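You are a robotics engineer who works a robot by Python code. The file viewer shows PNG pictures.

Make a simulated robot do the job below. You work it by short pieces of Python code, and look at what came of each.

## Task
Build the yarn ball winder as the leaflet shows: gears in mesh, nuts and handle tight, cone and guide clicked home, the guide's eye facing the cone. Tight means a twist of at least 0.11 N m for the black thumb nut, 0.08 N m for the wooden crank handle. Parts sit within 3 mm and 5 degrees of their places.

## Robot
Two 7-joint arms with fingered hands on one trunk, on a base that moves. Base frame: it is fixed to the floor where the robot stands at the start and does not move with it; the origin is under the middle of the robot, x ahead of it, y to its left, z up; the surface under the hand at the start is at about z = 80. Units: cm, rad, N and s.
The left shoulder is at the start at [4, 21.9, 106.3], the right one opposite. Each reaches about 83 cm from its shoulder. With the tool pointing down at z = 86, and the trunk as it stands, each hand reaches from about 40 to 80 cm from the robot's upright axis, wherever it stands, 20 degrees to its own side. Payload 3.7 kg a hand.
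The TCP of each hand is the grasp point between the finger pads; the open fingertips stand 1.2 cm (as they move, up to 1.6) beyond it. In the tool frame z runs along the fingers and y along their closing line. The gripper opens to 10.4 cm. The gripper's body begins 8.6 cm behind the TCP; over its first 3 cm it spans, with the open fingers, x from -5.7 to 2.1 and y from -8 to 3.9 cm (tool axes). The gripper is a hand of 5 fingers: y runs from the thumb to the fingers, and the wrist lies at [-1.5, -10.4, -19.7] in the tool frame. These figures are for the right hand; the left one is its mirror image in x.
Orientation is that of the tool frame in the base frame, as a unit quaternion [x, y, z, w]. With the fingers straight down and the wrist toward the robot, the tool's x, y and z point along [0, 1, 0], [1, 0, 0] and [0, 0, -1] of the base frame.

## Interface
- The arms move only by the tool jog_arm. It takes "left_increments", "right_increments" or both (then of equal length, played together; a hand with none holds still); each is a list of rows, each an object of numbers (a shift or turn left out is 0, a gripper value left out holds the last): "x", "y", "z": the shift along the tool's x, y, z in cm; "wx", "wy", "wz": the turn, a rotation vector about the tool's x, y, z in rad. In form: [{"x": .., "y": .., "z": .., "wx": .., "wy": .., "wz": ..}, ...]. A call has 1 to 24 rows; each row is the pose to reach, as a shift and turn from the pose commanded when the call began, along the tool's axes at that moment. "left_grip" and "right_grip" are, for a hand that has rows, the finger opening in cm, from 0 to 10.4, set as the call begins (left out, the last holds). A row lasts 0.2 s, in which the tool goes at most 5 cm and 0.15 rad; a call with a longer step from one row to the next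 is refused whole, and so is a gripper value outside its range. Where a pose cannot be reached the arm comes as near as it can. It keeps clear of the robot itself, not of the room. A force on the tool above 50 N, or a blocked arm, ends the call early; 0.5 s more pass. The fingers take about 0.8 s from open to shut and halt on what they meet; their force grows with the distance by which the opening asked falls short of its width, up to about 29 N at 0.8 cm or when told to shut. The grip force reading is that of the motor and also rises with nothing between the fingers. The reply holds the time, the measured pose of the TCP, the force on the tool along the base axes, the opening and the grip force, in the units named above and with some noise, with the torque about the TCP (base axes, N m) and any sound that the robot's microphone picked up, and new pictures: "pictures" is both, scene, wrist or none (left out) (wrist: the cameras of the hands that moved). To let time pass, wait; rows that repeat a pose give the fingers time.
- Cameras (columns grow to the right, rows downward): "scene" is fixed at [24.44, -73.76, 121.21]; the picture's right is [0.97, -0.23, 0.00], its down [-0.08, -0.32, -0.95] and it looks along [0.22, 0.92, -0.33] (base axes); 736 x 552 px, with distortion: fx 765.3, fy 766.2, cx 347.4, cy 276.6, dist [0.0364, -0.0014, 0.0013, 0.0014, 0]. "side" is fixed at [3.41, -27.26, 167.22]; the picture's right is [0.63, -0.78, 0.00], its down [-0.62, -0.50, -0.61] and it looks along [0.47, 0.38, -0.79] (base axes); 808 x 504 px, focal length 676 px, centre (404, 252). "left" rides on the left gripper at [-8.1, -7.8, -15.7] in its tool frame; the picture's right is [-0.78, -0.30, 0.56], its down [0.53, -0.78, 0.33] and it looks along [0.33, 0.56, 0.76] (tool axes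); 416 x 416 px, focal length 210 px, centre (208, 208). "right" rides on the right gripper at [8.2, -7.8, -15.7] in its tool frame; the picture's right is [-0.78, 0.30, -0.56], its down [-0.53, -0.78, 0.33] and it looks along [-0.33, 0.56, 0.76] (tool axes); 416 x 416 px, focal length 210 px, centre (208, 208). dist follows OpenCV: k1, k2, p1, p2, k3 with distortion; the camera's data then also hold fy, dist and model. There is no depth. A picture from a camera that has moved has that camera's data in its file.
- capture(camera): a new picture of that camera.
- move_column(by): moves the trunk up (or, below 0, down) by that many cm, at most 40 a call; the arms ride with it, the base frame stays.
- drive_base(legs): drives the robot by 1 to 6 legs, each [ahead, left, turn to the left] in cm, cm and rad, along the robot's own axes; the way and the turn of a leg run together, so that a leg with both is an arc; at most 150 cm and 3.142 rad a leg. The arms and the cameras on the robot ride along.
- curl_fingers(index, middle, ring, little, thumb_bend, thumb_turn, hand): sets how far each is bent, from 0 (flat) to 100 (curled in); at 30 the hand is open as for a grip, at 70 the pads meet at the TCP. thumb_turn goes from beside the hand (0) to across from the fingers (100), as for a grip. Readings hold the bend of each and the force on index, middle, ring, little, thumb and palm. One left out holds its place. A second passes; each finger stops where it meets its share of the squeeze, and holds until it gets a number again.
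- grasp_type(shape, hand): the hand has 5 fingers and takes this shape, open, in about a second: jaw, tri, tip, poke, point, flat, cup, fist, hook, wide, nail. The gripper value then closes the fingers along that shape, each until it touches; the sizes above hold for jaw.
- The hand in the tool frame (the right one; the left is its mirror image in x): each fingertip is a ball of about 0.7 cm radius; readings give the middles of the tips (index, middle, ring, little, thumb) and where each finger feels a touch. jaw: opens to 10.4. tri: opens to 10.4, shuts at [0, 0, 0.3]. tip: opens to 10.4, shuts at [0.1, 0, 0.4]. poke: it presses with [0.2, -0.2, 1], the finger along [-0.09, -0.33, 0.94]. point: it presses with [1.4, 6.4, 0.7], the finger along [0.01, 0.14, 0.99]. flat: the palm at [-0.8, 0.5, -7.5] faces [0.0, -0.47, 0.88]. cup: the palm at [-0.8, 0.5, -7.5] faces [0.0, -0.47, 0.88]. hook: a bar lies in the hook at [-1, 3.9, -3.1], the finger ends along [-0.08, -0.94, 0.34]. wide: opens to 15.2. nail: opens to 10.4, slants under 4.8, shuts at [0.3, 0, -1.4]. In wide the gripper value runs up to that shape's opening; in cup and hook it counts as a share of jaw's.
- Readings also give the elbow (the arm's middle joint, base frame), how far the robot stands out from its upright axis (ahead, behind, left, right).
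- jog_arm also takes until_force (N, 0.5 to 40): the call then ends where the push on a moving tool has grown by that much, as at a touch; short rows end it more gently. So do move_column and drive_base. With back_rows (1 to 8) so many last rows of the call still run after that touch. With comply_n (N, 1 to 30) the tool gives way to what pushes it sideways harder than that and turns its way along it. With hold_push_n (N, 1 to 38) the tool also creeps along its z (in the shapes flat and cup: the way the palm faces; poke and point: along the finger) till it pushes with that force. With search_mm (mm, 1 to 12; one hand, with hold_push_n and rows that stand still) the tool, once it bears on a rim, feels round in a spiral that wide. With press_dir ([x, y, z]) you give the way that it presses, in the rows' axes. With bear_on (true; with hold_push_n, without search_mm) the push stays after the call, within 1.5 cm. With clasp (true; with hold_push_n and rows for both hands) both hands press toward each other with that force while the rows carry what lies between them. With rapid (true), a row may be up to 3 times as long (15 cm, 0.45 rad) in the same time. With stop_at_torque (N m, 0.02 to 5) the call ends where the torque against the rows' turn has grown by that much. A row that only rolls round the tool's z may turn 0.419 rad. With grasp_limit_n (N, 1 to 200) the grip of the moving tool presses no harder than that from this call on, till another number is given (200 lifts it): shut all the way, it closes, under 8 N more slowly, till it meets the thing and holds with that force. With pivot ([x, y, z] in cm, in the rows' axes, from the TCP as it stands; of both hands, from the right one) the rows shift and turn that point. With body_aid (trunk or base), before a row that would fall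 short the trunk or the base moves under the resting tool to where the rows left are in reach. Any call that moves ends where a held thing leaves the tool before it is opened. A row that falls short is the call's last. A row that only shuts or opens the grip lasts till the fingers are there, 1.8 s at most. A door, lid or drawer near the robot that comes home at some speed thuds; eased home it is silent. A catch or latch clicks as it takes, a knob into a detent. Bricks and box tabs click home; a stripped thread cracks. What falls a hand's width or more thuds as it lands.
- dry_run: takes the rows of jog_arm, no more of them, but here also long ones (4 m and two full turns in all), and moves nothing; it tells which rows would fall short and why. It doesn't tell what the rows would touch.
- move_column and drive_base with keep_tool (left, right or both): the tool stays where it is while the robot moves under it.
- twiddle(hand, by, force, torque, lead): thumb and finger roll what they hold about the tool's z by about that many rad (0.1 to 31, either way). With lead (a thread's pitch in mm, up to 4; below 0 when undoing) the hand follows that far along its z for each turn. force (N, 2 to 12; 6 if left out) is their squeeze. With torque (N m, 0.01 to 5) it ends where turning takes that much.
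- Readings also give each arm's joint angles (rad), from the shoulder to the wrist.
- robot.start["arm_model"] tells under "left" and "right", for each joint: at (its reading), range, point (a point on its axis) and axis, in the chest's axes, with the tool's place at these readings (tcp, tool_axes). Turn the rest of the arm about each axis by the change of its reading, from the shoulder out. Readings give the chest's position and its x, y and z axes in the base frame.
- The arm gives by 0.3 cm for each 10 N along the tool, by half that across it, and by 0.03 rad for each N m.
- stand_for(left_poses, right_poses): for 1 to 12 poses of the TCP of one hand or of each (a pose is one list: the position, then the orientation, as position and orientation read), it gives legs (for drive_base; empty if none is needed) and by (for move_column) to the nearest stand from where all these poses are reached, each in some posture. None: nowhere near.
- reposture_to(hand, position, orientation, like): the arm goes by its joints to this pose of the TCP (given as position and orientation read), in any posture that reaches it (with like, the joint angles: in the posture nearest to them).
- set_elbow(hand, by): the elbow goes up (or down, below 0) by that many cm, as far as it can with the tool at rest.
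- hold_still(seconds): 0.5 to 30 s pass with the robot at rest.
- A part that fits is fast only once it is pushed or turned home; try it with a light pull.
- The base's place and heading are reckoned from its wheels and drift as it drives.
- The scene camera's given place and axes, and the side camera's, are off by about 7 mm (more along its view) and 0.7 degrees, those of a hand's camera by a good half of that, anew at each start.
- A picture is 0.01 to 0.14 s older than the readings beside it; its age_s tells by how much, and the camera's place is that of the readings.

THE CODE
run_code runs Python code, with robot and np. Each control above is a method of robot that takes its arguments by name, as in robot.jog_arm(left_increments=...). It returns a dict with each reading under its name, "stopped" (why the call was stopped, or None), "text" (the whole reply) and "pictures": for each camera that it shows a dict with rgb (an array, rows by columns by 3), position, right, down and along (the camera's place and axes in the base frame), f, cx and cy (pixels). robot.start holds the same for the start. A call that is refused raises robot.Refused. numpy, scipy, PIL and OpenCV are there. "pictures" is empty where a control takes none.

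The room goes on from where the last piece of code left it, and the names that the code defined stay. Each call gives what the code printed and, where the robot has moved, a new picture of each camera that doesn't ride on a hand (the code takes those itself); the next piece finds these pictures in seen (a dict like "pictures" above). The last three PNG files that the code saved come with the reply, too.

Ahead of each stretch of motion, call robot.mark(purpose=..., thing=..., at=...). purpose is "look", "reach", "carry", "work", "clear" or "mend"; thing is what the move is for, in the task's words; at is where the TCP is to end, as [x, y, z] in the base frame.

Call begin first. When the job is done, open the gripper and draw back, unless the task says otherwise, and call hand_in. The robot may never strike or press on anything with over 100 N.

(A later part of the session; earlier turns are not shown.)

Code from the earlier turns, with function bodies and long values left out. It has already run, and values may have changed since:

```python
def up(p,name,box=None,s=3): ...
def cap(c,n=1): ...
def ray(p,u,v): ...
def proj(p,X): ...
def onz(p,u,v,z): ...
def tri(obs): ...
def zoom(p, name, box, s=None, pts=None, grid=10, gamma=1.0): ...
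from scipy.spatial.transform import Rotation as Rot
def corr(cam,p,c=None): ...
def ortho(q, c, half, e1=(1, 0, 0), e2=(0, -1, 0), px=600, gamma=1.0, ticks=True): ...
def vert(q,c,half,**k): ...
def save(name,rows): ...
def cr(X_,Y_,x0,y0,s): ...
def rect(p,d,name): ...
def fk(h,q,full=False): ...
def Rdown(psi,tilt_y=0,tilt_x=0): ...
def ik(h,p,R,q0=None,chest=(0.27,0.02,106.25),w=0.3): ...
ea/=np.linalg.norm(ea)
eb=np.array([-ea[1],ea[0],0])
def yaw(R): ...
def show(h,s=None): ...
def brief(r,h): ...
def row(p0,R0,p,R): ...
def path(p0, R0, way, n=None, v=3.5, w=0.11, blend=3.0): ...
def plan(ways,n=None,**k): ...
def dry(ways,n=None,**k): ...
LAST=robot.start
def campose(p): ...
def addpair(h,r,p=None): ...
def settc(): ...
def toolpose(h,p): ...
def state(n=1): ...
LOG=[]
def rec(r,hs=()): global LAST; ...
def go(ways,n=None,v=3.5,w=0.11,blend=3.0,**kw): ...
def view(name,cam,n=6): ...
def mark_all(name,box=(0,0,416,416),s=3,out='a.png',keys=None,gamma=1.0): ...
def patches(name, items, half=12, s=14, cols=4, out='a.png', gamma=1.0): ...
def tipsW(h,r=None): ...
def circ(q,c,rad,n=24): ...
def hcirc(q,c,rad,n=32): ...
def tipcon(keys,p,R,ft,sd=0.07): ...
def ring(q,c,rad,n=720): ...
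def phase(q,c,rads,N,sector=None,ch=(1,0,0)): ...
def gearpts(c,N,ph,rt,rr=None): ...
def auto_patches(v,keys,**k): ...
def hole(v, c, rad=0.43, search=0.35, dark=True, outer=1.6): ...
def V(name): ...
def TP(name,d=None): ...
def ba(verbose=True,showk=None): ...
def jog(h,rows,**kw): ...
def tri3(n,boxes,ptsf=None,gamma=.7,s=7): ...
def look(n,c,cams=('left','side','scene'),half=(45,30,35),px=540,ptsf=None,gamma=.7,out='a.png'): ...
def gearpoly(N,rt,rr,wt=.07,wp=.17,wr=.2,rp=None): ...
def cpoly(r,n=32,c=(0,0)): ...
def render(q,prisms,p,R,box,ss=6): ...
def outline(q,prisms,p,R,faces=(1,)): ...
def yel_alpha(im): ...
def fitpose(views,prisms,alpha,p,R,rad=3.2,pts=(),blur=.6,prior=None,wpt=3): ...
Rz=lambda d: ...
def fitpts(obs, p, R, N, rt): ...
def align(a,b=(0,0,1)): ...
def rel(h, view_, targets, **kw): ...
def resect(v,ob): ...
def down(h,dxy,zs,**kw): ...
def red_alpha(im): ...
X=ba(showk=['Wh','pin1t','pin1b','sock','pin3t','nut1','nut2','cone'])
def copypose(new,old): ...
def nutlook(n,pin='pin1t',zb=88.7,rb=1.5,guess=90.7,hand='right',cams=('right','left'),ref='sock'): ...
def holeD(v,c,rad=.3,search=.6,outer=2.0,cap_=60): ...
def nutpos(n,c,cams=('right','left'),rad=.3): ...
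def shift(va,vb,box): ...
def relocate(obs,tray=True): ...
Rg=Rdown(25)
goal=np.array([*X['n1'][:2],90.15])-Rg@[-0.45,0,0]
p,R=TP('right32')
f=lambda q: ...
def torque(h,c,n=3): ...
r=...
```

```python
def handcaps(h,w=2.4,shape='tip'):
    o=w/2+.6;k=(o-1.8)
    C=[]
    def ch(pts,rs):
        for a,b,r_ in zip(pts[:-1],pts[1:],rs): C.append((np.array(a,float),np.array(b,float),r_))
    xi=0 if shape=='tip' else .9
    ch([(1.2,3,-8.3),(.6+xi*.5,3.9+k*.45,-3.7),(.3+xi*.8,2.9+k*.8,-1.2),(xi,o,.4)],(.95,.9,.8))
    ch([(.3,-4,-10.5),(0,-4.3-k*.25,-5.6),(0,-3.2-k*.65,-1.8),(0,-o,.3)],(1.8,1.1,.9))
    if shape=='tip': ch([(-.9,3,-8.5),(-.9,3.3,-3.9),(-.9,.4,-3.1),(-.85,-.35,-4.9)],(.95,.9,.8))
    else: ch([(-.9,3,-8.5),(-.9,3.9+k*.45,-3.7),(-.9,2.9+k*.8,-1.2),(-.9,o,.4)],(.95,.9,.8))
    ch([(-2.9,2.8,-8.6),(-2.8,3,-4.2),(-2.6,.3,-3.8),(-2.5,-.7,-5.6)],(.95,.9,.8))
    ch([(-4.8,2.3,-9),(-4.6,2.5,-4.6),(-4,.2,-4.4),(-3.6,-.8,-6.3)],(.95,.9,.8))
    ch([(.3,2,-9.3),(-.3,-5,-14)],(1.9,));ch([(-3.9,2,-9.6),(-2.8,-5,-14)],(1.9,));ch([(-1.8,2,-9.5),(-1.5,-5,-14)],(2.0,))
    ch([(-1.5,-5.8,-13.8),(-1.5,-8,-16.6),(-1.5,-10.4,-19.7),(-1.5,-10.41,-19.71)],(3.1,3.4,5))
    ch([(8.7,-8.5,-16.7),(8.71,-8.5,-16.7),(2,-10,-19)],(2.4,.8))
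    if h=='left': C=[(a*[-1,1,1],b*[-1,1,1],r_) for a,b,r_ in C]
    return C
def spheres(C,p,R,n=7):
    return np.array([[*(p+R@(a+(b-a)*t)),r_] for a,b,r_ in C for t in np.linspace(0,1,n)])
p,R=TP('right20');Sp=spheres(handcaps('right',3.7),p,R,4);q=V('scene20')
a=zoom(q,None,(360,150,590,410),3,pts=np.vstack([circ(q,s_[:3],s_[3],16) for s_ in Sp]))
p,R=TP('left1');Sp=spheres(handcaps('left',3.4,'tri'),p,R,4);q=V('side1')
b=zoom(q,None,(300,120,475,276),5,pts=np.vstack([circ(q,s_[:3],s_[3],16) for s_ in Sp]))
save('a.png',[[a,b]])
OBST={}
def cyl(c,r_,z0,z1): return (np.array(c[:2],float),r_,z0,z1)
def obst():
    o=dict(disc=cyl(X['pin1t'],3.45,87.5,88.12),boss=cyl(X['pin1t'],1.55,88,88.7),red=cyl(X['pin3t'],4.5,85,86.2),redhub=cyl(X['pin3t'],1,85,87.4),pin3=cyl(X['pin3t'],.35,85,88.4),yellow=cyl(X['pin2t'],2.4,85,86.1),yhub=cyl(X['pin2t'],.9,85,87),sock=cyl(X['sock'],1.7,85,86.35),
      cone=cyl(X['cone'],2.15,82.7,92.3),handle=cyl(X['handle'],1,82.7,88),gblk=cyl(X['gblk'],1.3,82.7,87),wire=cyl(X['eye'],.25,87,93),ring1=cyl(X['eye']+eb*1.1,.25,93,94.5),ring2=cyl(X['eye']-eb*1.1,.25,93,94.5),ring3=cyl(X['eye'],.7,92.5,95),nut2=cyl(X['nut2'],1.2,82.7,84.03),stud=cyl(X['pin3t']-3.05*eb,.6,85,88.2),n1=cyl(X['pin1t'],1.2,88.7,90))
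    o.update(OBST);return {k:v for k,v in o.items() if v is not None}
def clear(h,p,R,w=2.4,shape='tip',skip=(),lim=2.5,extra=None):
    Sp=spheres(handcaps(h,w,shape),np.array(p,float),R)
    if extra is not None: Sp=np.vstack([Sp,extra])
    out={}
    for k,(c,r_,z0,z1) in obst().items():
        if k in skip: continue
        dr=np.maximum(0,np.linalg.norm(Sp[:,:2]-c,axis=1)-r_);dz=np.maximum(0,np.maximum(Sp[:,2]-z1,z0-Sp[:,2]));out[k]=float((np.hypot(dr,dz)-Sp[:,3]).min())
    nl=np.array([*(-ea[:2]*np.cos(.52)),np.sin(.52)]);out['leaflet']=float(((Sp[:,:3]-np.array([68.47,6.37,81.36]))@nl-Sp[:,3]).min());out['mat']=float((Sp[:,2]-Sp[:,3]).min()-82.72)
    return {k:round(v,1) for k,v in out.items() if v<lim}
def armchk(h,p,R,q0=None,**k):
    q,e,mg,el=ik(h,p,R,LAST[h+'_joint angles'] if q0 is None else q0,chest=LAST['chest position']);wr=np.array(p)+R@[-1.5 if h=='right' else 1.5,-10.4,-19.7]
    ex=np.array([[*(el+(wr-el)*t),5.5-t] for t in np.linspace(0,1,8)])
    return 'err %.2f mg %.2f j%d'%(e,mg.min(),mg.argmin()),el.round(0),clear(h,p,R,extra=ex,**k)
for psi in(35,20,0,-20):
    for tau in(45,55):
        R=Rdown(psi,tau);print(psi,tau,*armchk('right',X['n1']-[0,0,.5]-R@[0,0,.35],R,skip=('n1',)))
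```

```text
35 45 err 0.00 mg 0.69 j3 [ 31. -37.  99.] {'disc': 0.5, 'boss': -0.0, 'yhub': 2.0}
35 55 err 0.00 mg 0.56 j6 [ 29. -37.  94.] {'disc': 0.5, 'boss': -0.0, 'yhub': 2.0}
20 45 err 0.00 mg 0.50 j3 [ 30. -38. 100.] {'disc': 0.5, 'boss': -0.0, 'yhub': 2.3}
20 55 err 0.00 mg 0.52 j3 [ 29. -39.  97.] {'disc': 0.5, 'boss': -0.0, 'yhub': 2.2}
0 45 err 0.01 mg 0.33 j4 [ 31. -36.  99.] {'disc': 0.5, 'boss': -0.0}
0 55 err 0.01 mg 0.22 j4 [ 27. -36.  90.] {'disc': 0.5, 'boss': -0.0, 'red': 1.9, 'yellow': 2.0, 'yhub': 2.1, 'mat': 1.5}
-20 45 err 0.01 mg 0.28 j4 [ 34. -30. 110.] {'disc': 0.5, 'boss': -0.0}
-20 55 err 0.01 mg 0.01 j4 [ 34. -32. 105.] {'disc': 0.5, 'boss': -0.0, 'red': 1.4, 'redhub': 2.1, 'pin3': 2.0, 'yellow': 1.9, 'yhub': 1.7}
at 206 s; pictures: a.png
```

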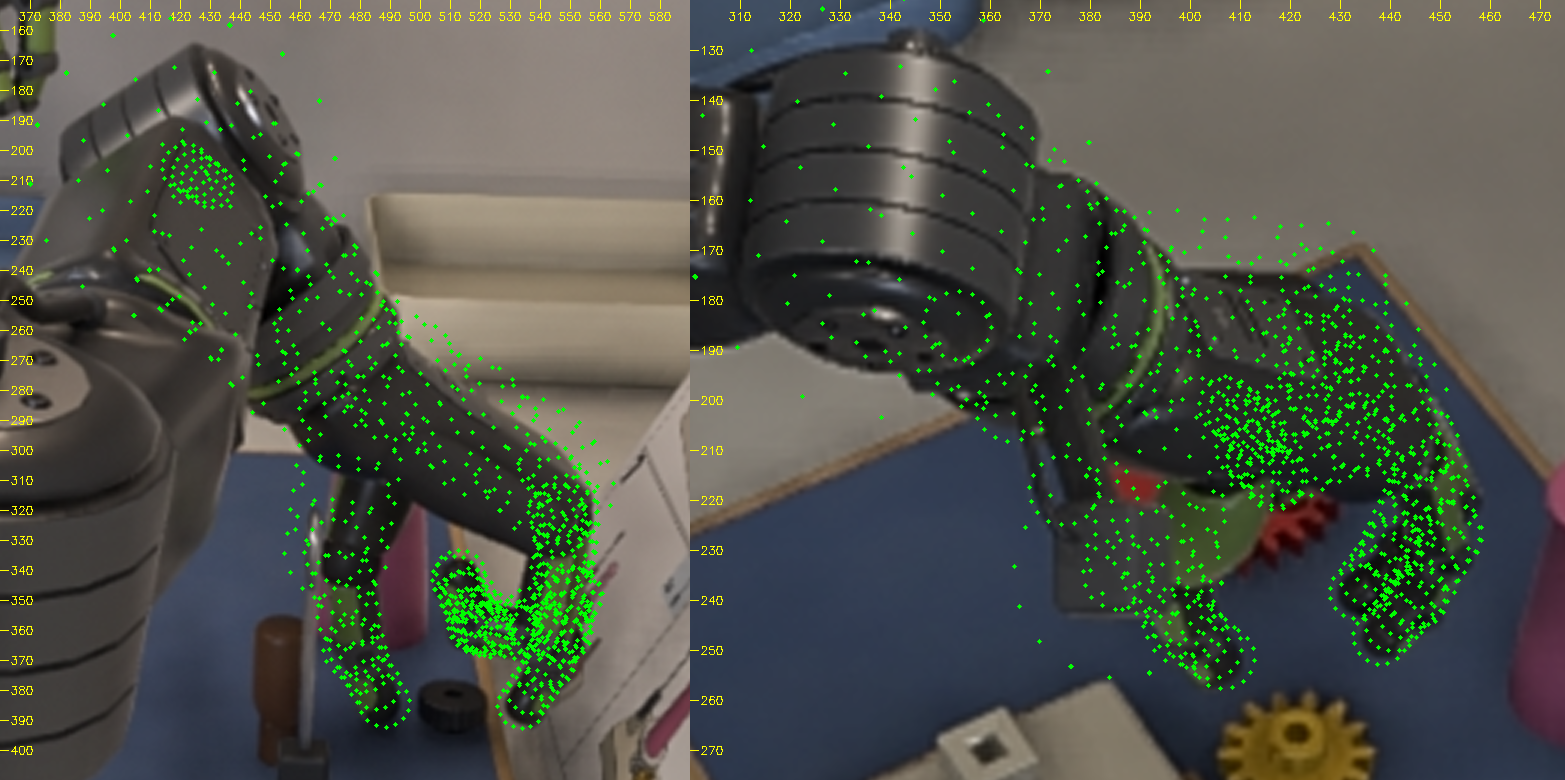

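```python
p0,R0=state()['right']
robot.mark(purpose='mend',thing='black thumb nut',at=[42.4,8.4,89.8])
r=go({'right':[(p0+[0.3,0,3.2],R0)]},n=3,right_grip=5.0)
assert r['stopped'] is None
r=rec(robot.grasp_type(shape='tip',hand='right'))
for c in('scene','side','left'):view(c+'34',c,6)
Rt=Rdown(35,48);cn=X['n1']+[0.15,0,-.4];pt=cn-Rt@[0,0,.35]
ways={'right':[(pt-Rt@[0,0,2.2]+[0,0,1.2],Rt)]}
dry(ways)
patches('a',auto_patches('scene34',['n1','pin3t','pin2t','nut2','mNR','mNL'])+auto_patches('side34',['pin3t','mNR','mFR'])+auto_patches('left34',['pin1t','sock','mFL']),half=14,s=12,gamma=.7)
```

```text
t 207.0 stopped: None | p [42.28, 8.58, 93.43] F [-0.6, -0.5, -0.9] M [0.0, -0.02, -0.01] w 5.35 gf 0.0 ff [0.1, 0.0, 0.1, 0.1, 0.0, 0.1]
  > right joints allow a turn about the tool's z of: [1.745, -0.873]
12 rows: every row is in reach
right fingertips at the last pose, as now bent (base frame): [[48.3, 10.1, 92.4], [45.6, 3.1, 95.0], [46.3, 1.5, 94.3], [46.9, 0.5, 94.0], [38.7, 3.4, 92.3]]
at 212 s; pictures: scene, side, a.png
```

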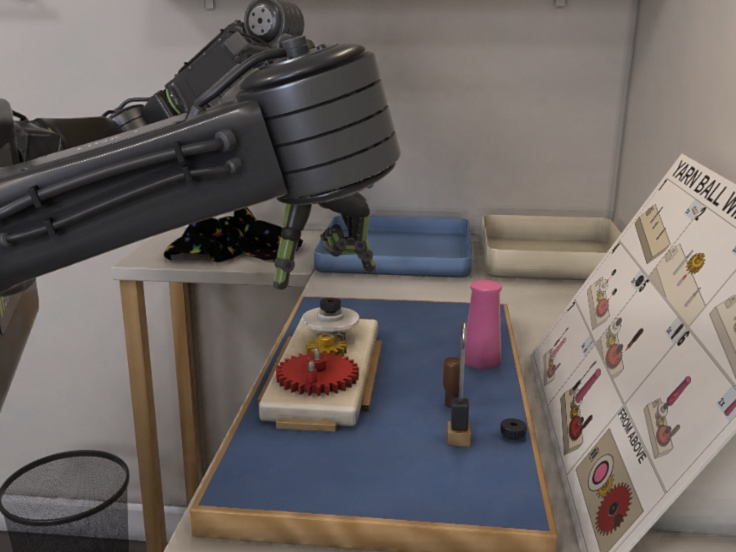

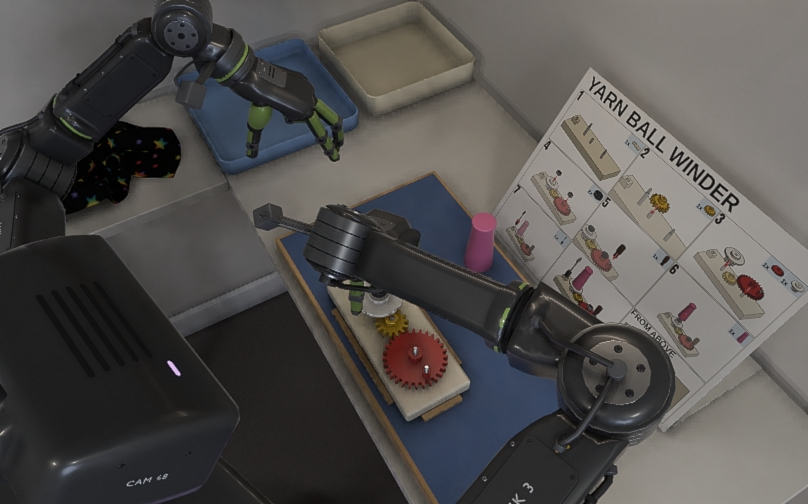

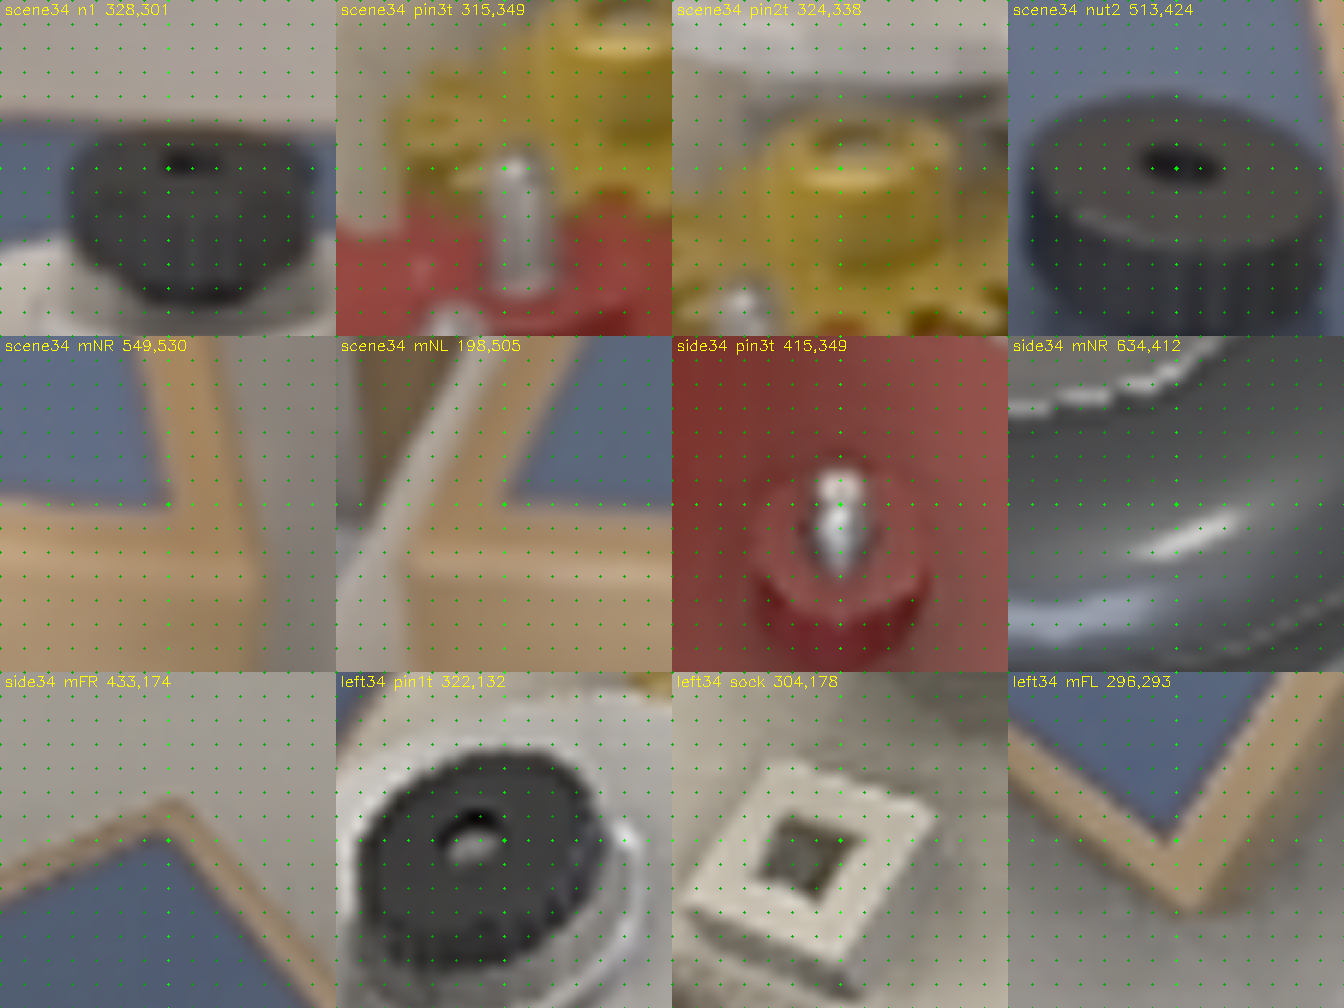

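```python
relocate({'scene34':dict(n1=(330,300.5),pin3t=(315.8,348.3),pin2t=(325.5,336.5)),'side34':dict(pin3t=(415,347.3)),'left34':dict(pin1t=(319.4,132.5),sock=(301.3,179.7),mFL=(295.2,293.5))},tray=False)
print(X['n1'])
cn=X['n1']+[0,0,-.4];pt=cn-Rt@[0,0,.35]
r=go({'right':[(pt-Rt@[0,0,1.2]+[0,0,1.0],Rt)]},right_grip=4.0,grasp_limit_n=20)
show('right');print(LAST['right_elbow'],r['right_fingertips'])
for c in('right','left','side'):view(c+'35',c,6)
resect('right35',{'sock':hole('right35',X['sock'],.5)});resect('left35',{'sock':hole('left35',X['sock'],.5)});p,R=TP('right35');print(p,pt)
tw=p+np.array(r['right_fingertips'])@R.T
f=lambda q:np.vstack([hcirc(q,X['n1'],1.17,30)]+[circ(q,tw[i],.7) for i in(0,4)])
look(35,X['n1'],cams=('right','left','side'),half=(54,38,33),gamma=.6,ptsf=f)
```

```text
base [ 0.19  0.13 -0.1 ] tray [0. 0. 0.] res [-0.1  0.   0.3 -0.3  0.3  1.  -0.4  0.6 -0.   0.6  0.2 -0.3  0.1 -0.3]
left34 true-read [-0.07 -0.1  -0.13]
[42.44  8.47 90.  ]
t 216.9 stopped: None | p [43.25, 7.39, 91.53] F [-0.6, -0.2, -0.2] M [0.03, 0.01, 0.02] w 3.97 gf 0.0 ff [0.0, 0.0, 0.0, 0.0, 0.0, 0.0]
  > right joints allow a turn about the tool's z of: [2.793, -0.349]
right p [43.16  7.43 91.6 ] yaw 35.0 z-axis [-0.42  0.61 -0.67] F [-0.6 -0.2 -0.2] M [0.03 0.01 0.02] w 3.97 ff [0. 0. 0. 0. 0. 0.] q [ 1.35  0.59 -1.37  1.81 -1.48  0.7  -2.37] chest [  0.22   0.12 106.01]
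[30.94, -37.96, 100.66] [[0.04, 2.77, 0.33], [-0.97, -0.45, -4.68], [-2.49, -0.7, -5.52], [-3.73, -0.76, -6.17], [-0.07, -2.76, 0.29]]
right35 true-read [-0.06 -0.   -0.01] res [-0.1  0.1] tool [43.1   7.43 91.59]
left35 true-read [-0.11 -0.06 -0.03] res [ 0.2 -0. ] tool [ 46.96  27.27 101.03]
[43.1   7.43 91.59] [42.59  8.26 89.83]
at 217 s; pictures: scene, side, a.png
```

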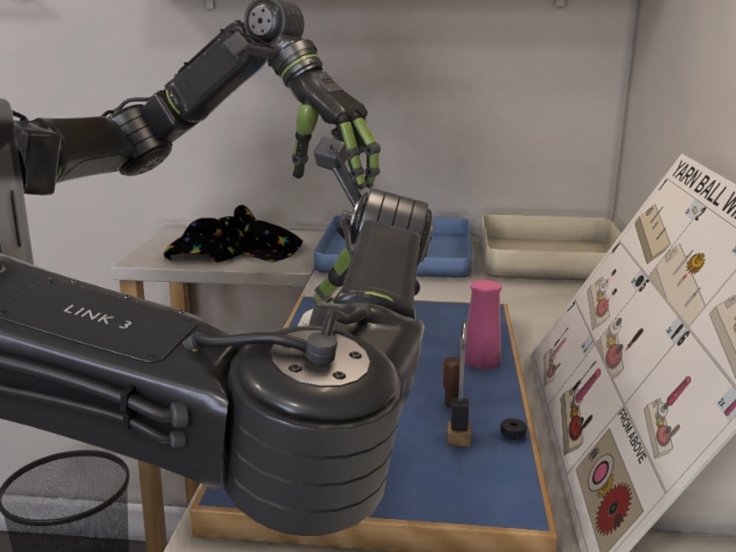

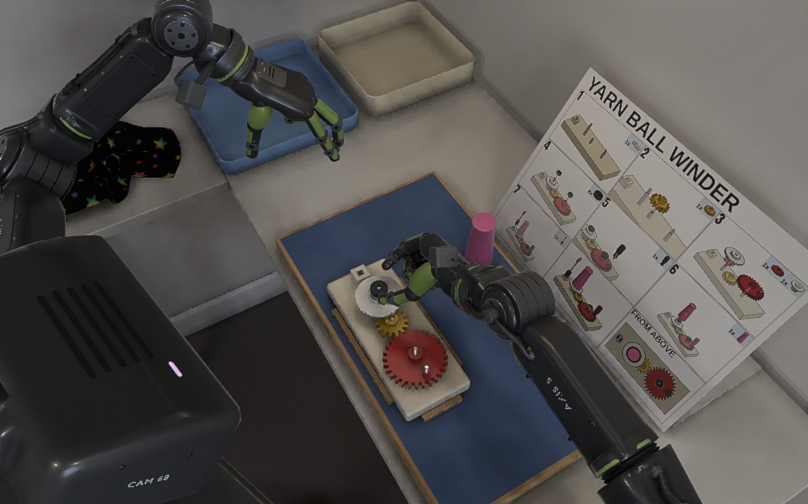

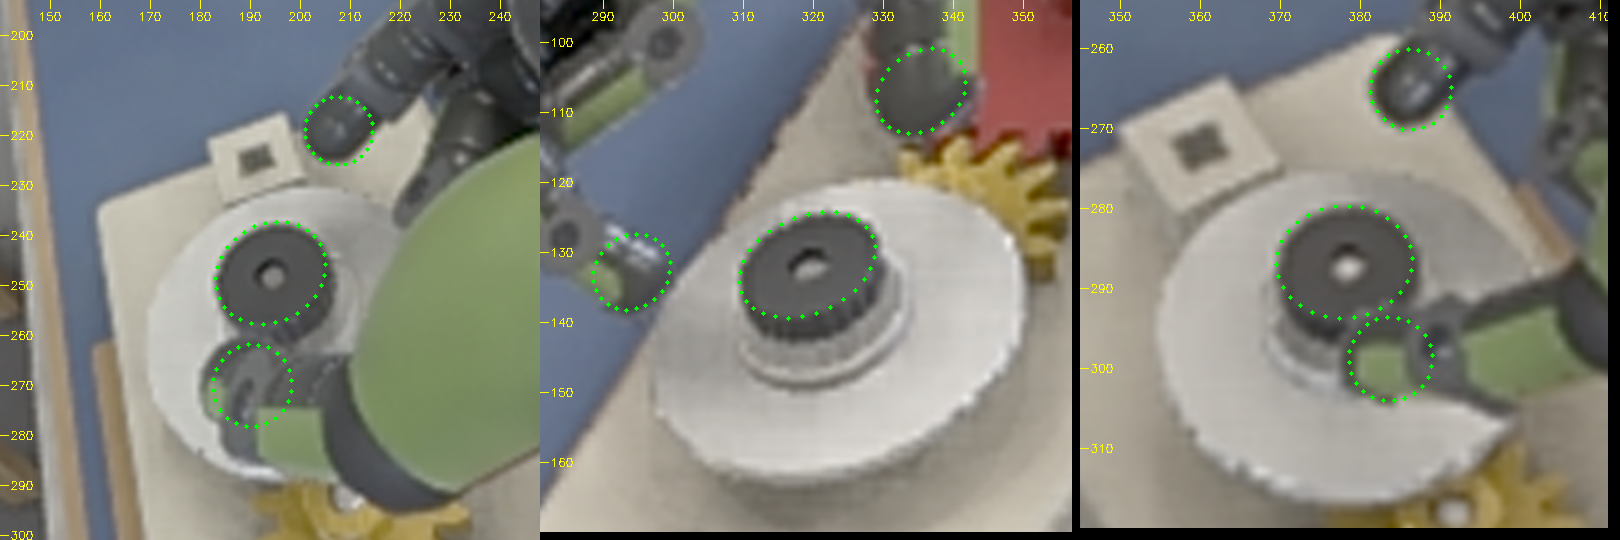

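```python
r=rel('right','right35',path(p,R,[(pt,Rt)],n=3))
view('right36','right',4);resect('right36',{'sock':hole('right36',X['sock'],.5),'n1':holeD('right36',X['n1'],.3) if 0 else tuple(proj(V('right36'),X['n1']))} if 0 else {'sock':hole('right36',X['sock'],.5)})
p,R=TP('right36');print('nut mid in tool',R.T@(cn-p),'world err',pt-p)
tw=p+np.array(r['right_fingertips'])@R.T
for c in('left','side'):view(c+'36',c,6)
resect('left36',{'sock':hole('left36',X['sock'],.5)})
look(36,X['n1'],cams=('right','left','side'),half=(45,33,27),gamma=.6,ptsf=f)
```

```text
t 217.8 stopped: None | p [42.74, 8.15, 89.89] F [-0.3, 0.0, 0.4] M [-0.01, 0.01, 0.04] w 3.97 gf 0.1 ff [0.0, 0.0, 0.0, 0.0, 0.0, 0.0]
  > right joints allow a turn about the tool's z of: [2.793, -0.349]
right36 true-read [-0.04  0.05  0.03] res [-0.1 -0. ] tool [42.55  8.21 89.89]
nut mid in tool [-0.02  0.07  0.4 ] world err [ 0.04  0.05 -0.05]
left36 true-read [-0.11 -0.05 -0.04] res [ 0.2 -0. ] tool [ 46.96  27.28 101.03]
at 218 s; pictures: scene, side, a.png
```

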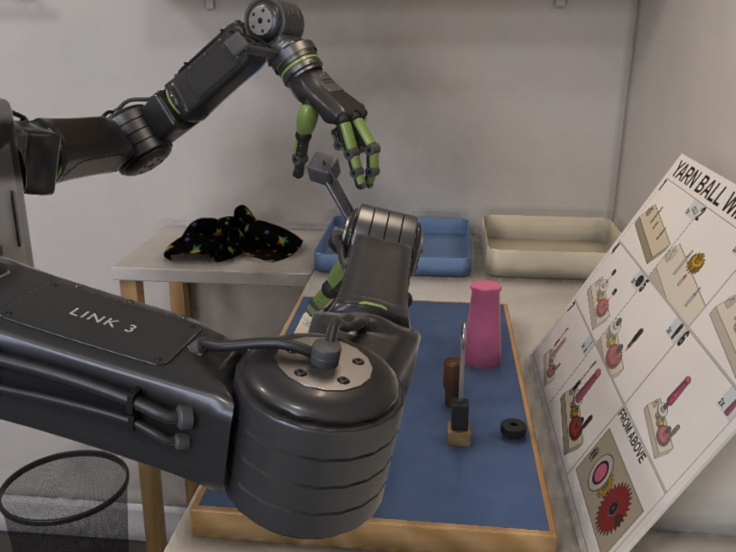

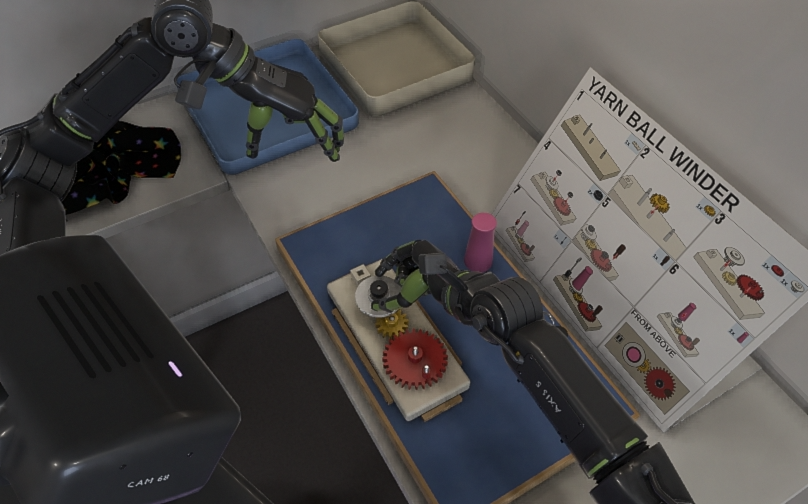

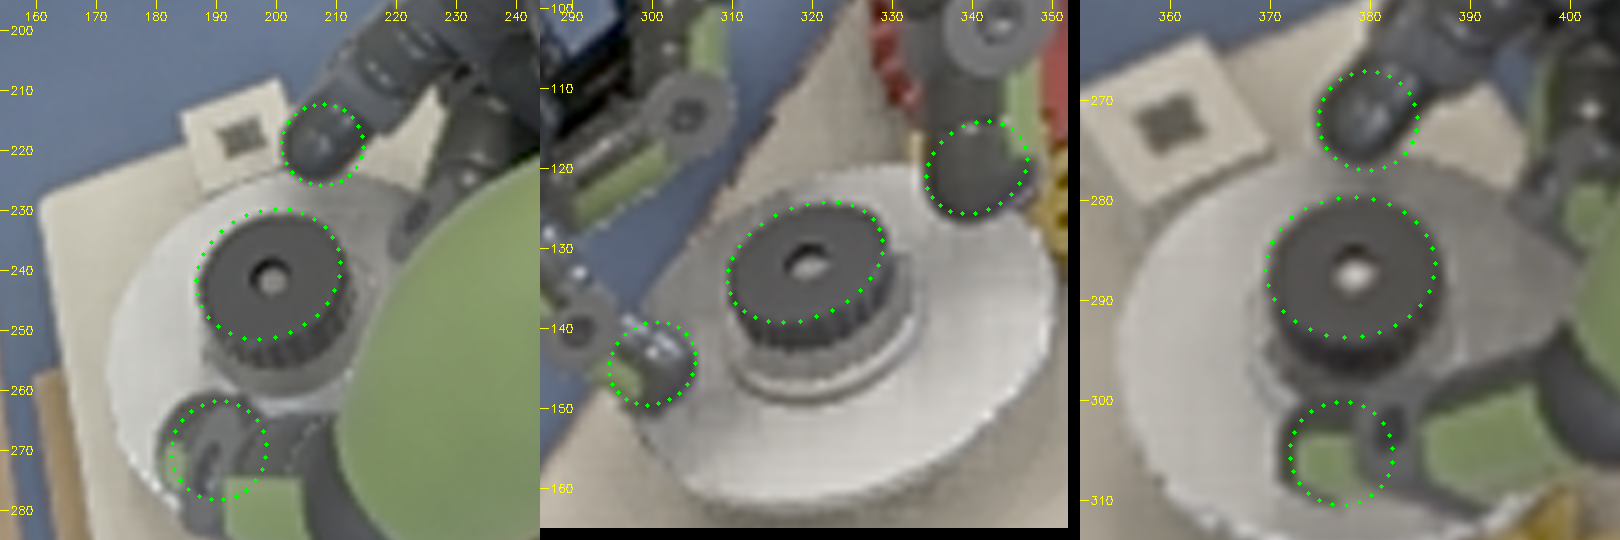

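```python
r=jog('right',[dict(x=-0.05,z=0.03)]*5,right_grip=0,grasp_limit_n=18);print(r['right_fingertips'],r.get('right_mean force'))
def turnrows(h,c,angs):
    # turn about the vertical through tool point c; positive = clockwise from above
    p,R=state()[h];ax=R.T@np.array([0,0,-1.])
    return dict(rows=[dict(zip(('wx','wy','wz'),map(float,ax*a))) for a in angs],pivot=list(map(float,c)))
def turn(h,c,angs,**kw):
    a=turnrows(h,c,angs);y0=yaw(state()[h][1]);r=jog(h,a['rows'],pivot=a['pivot'],**kw);print('turned %.1f deg'%(y0-yaw(state()[h][1])),r[h+'_fingertips']);return r
robot.mark(purpose='work',thing='black thumb nut',at=[42.6,8.3,89.8])
cT=[0,0.05,0.35]
r=turn('right',cT,[.025*(i+1) for i in range(8)],stop_at_torque=0.14)
T_=torque('right',cT,2)
```

```text
t 219.9 stopped: None | p [41.97, 8.43, 90.27] F [-13.2, 0.2, 8.9] M [0.02, 0.15, -0.05] w 1.03 gf 18.0 ff [18.0, 0.0, 0.1, 0.0, 13.8, 0.1]
  > right_touch: [[0.06, -0.53, 0.52], -, -, -, [-0.35, -0.84, 0.1]]
  > right joints allow a turn about the tool's z of: [2.793, -0.349]
[[0.47, -0.42, -0.15], [-0.9, -0.41, -5.63], [-2.52, -0.63, -6.28], [-3.69, -0.74, -6.97], [-0.37, -1.28, 0.1]] [-6.19, -1.16, 3.17]
t 222.0 stopped: None | p [42.1, 8.52, 90.31] F [-7.9, 2.3, 7.6] M [0.03, 0.1, -0.08] w 0.37 gf 18.2 ff [18.4, 0.2, 0.0, 0.0, 17.0, 0.0]
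  > right_touch: [[-0.12, -0.78, 0.35], -, -, -, [-0.29, -0.9, 0.11]]
  > right joints allow a turn about the tool's z of: [6.283, -0.349]
turned 11.4 deg [[0.38, -0.72, -0.05], [-0.89, -0.3, -5.84], [-2.6, -0.44, -6.47], [-3.69, -0.64, -6.97], [-0.37, -1.31, 0.2]]
Mz [-0.08, -0.07] F tool [ 9.89 -6.62 -0.79] T -0.095 ff [18.4, 0.0, 0.0, 0.0, 17.0, 0.0] tips [[0.38, -0.72, -0.05], [-0.89, -0.3, -5.84], [-2.6, -0.44, -6.47], [-3.69, -0.64, -6.97], [-0.37, -1.31, 0.2]] [[-0.02, -0.79, 0.28], None, None, None, [-0.34, -0.89, 0.11]]
at 223 s; pictures: scene, side
```

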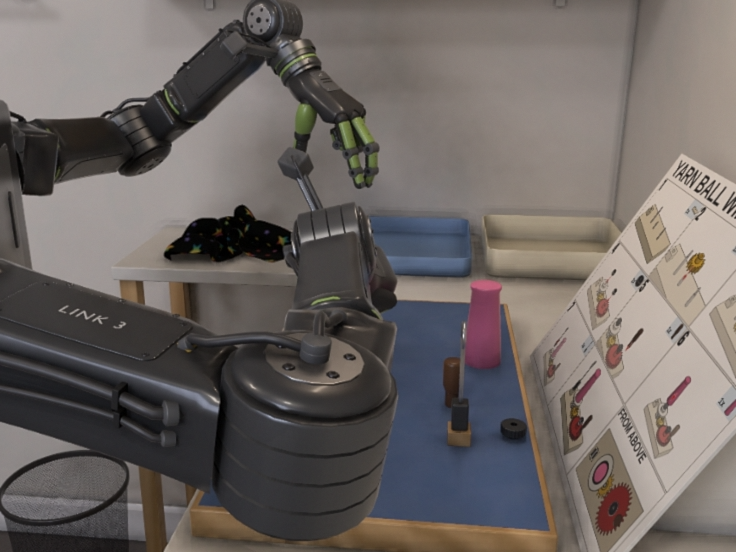

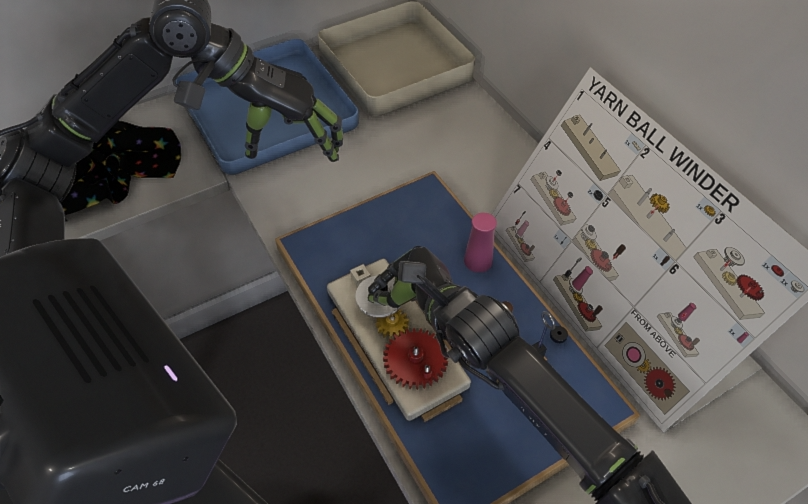

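```python
for c in('right','left','side'):view(c+'37',c,6)
p,R=TP('right37');tw=p+np.array(LAST['right_fingertips'])@R.T;print(tw[[0,4]]-X['n1'])
look(37,X['n1'],cams=('right','left','side'),half=(45,33,27),gamma=.6,ptsf=f)
for k in range(-8,0): print(LOG[k]['time_s'],LOG[k]['right_bend'],LOG[k]['right_grip_width'])
```

```text
[[-1.22 -0.11  0.71]
 [-1.63 -0.63 -0.02]]
207.0 [43.0, 50.0, 95.0, 96.0, 53.0, 100.0] 5.35
207.9 [31.0, 90.0, 95.0, 96.0, 33.0, 98.0] 9.36
216.9 [54.0, 93.0, 95.0, 96.0, 54.0, 100.0] 3.97
217.8 [54.0, 93.0, 95.0, 96.0, 54.0, 100.0] 3.97
219.9 [74.0, 99.0, 100.0, 100.0, 63.0, 100.0] 1.03
222.0 [74.0, 100.0, 100.0, 100.0, 65.0, 100.0] 0.37
222.5 [74.0, 100.0, 100.0, 100.0, 65.0, 100.0] 0.37
223.0 [74.0, 100.0, 100.0, 100.0, 65.0, 100.0] 0.37
at 223 s; pictures: a.png
```

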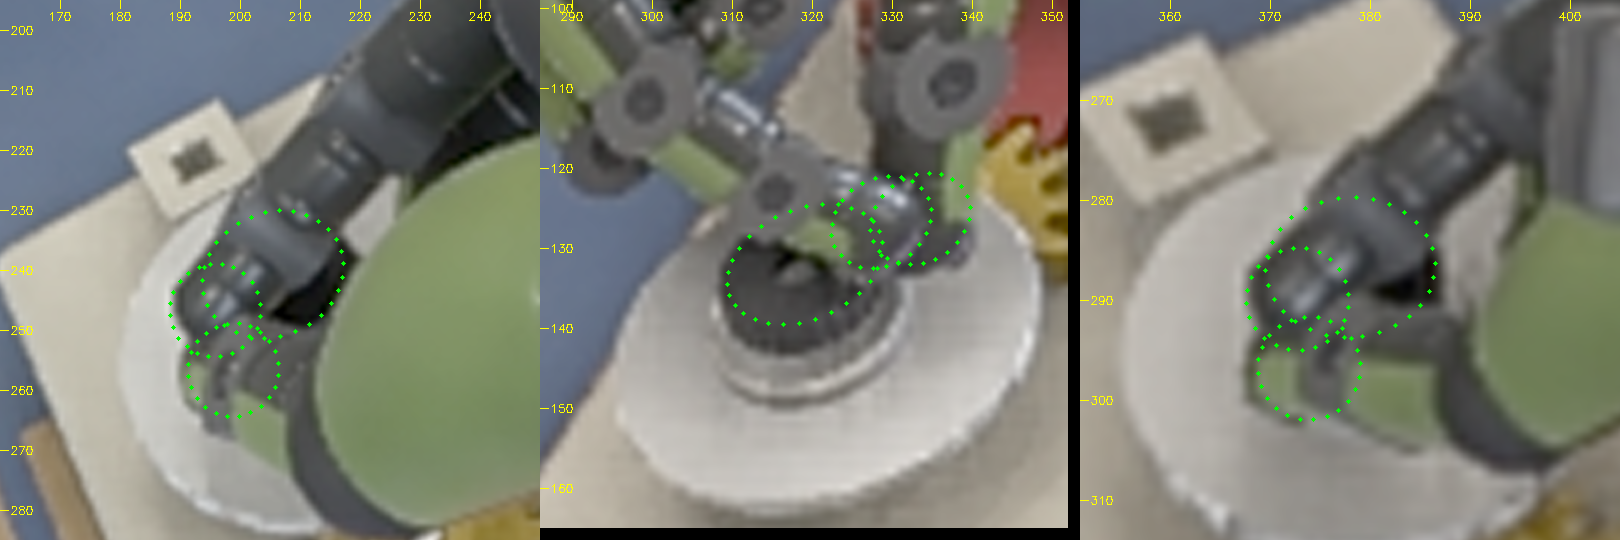

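```python
p0,R0=state()['right']
robot.mark(purpose='mend',thing='black thumb nut',at=[42.5,8.5,90.05])
Ru=Rdown(15)
r=go({'right':[(p0+[0.3,0,1.9],R0),([*X['n1'][:2],92.0],Ru)]},right_grip=3.4,blend=1,n=12)
for c in('right','left','side','scene'):view(c+'38',c,6)
print(r['right_fingertips'])
patches('a',auto_patches('right38',['n1','sock','pin3t','mFR','mFL'])+auto_patches('left38',['pin1t','sock','mFL'])+auto_patches('scene38',['pin3t','nut2','mNR','mNL']),half=14,s=12,gamma=.7)
```

```text
t 225.8 stopped: None | p [43.14, 8.23, 91.51] F [0.7, -0.1, 0.2] M [-0.02, -0.01, 0.0] w 3.35 gf 0.0 ff [0.0, 0.0, 0.0, 0.1, 0.0, 0.0]
  > right joints allow a turn about the tool's z of: [1.745, -0.873]
[[-0.01, 2.43, 0.4], [-0.9, -0.35, -4.76], [-2.45, -0.76, -5.63], [-3.59, -0.81, -6.18], [0.02, -2.53, 0.36]]
at 226 s; pictures: scene, side, a.png
```

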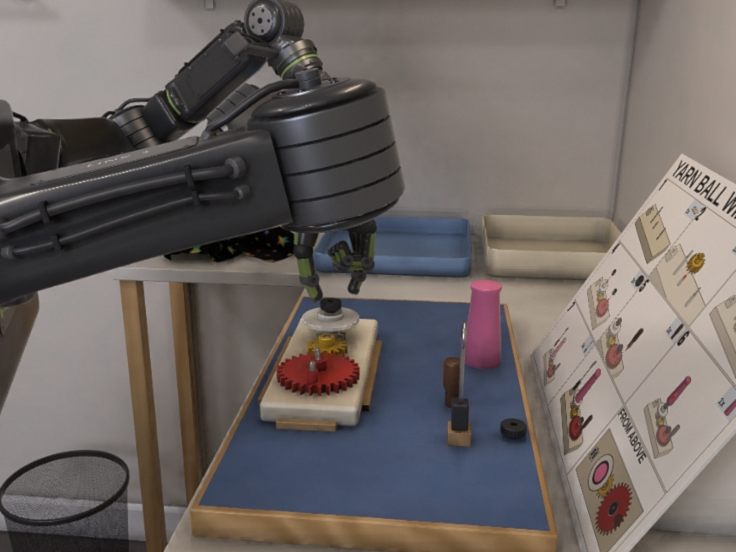

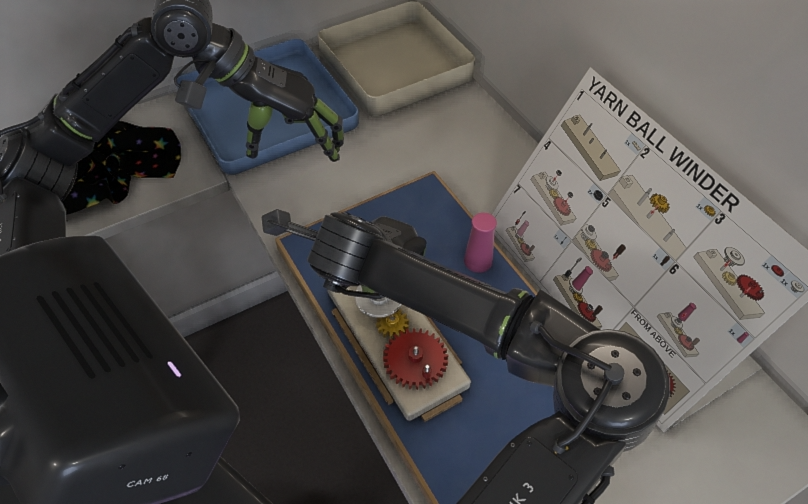

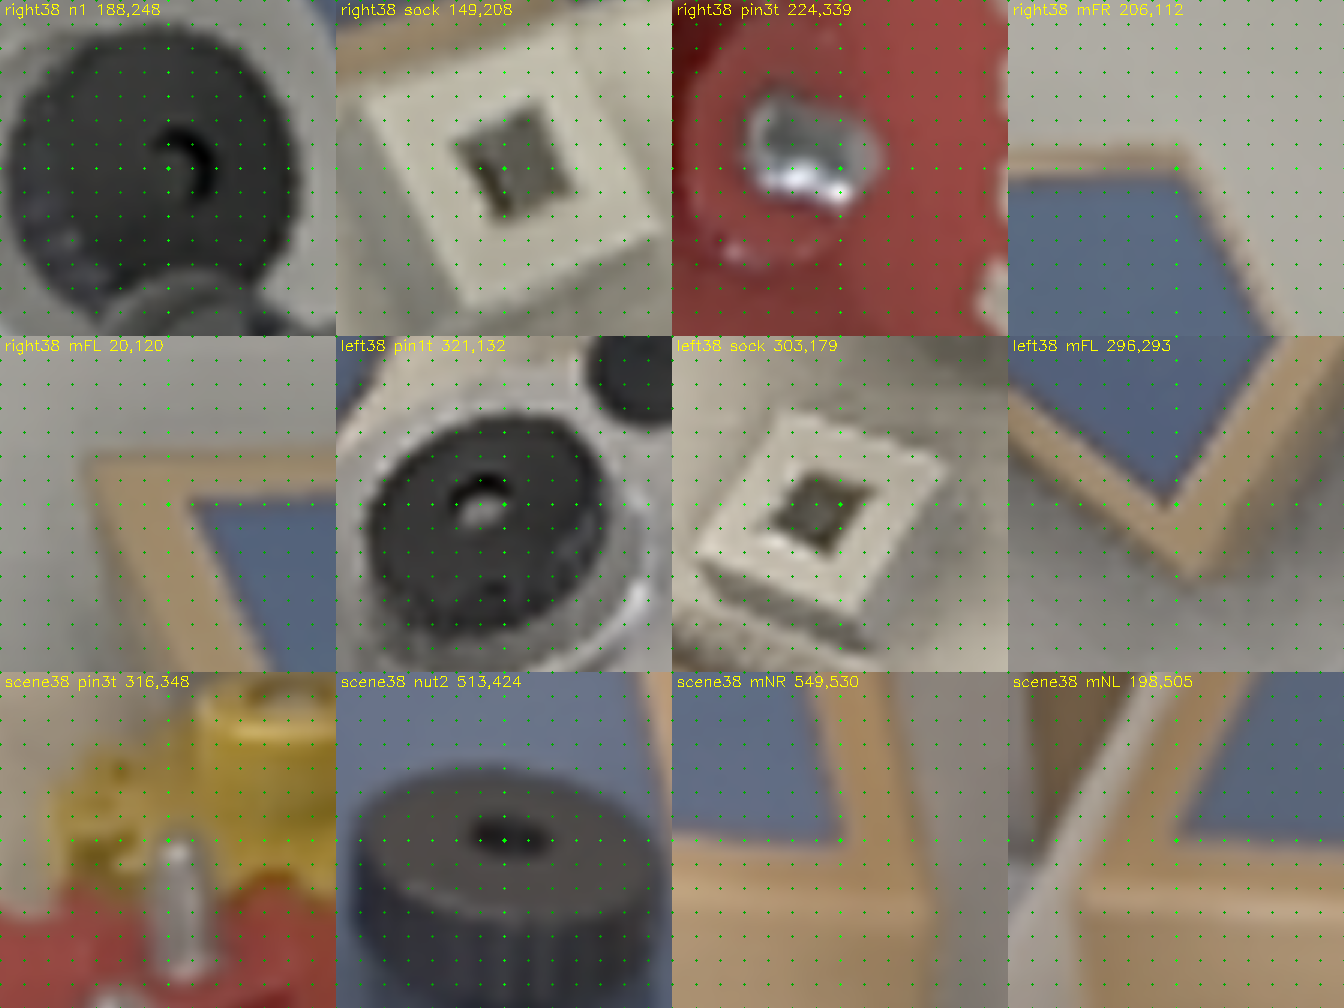

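```python
relocate({'scene38':dict(pin3t=(316.6,348.3)),'right38':dict(n1=(189,247.6),sock=(149.6,207.6),pin3t=(225.6,338.2),mFR=(206.1,112.5),mFL=(21.5,119.4)),'left38':dict(pin1t=(319.4,132.5),sock=(301.4,179.7),mFL=(295.2,293.5))},tray=False)
p,R=TP('right38');goal=np.array([*X['n1'][:2],89.97])
r=rel('right','right38',path(p,R,[(goal+[0,0,1.0],Ru),(goal,Ru)],n=4,blend=.5))
view('right39','right',6);resect('right39',{'sock':hole('right39',X['sock'],.5)});p,R=TP('right39');print(R.T@(X['n1']-p))
view('scene39','scene',6);tw=p+np.array(r['right_fingertips'])@R.T
look(39,X['n1']-[0,0,.5],cams=('right','scene'),half=(40,33),px=800,gamma=.55,ptsf=f)
```

```text
base [ 0.04 -0.04  0.19] tray [ 0.  0. -0.] res [ 0.1 -0.2  0.  -0.2  0.   0.3 -0.3  0.1  0.2 -0.4 -0.   0.2 -0.1  0.3  0.1 -0.4  0.1 -0. ]
right38 true-read [-0.08  0.03 -0.05]
left38 true-read [-0.09 -0.1  -0.05]
t 226.9 stopped: None | p [42.62, 8.5, 90.0] F [0.5, 0.7, -0.3] M [-0.01, 0.03, -0.01] w 3.35 gf 0.1 ff [0.1, 0.1, 0.0, 0.0, 0.1, 0.0]
  > right joints allow a turn about the tool's z of: [1.92, -0.873]
right39 true-read [-0.04  0.06 -0.03] res [-0.1 -0. ] tool [42.55  8.44 89.98]
[ 0.01 -0.07 -0.02]
at 227 s; pictures: scene, side, a.png
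```

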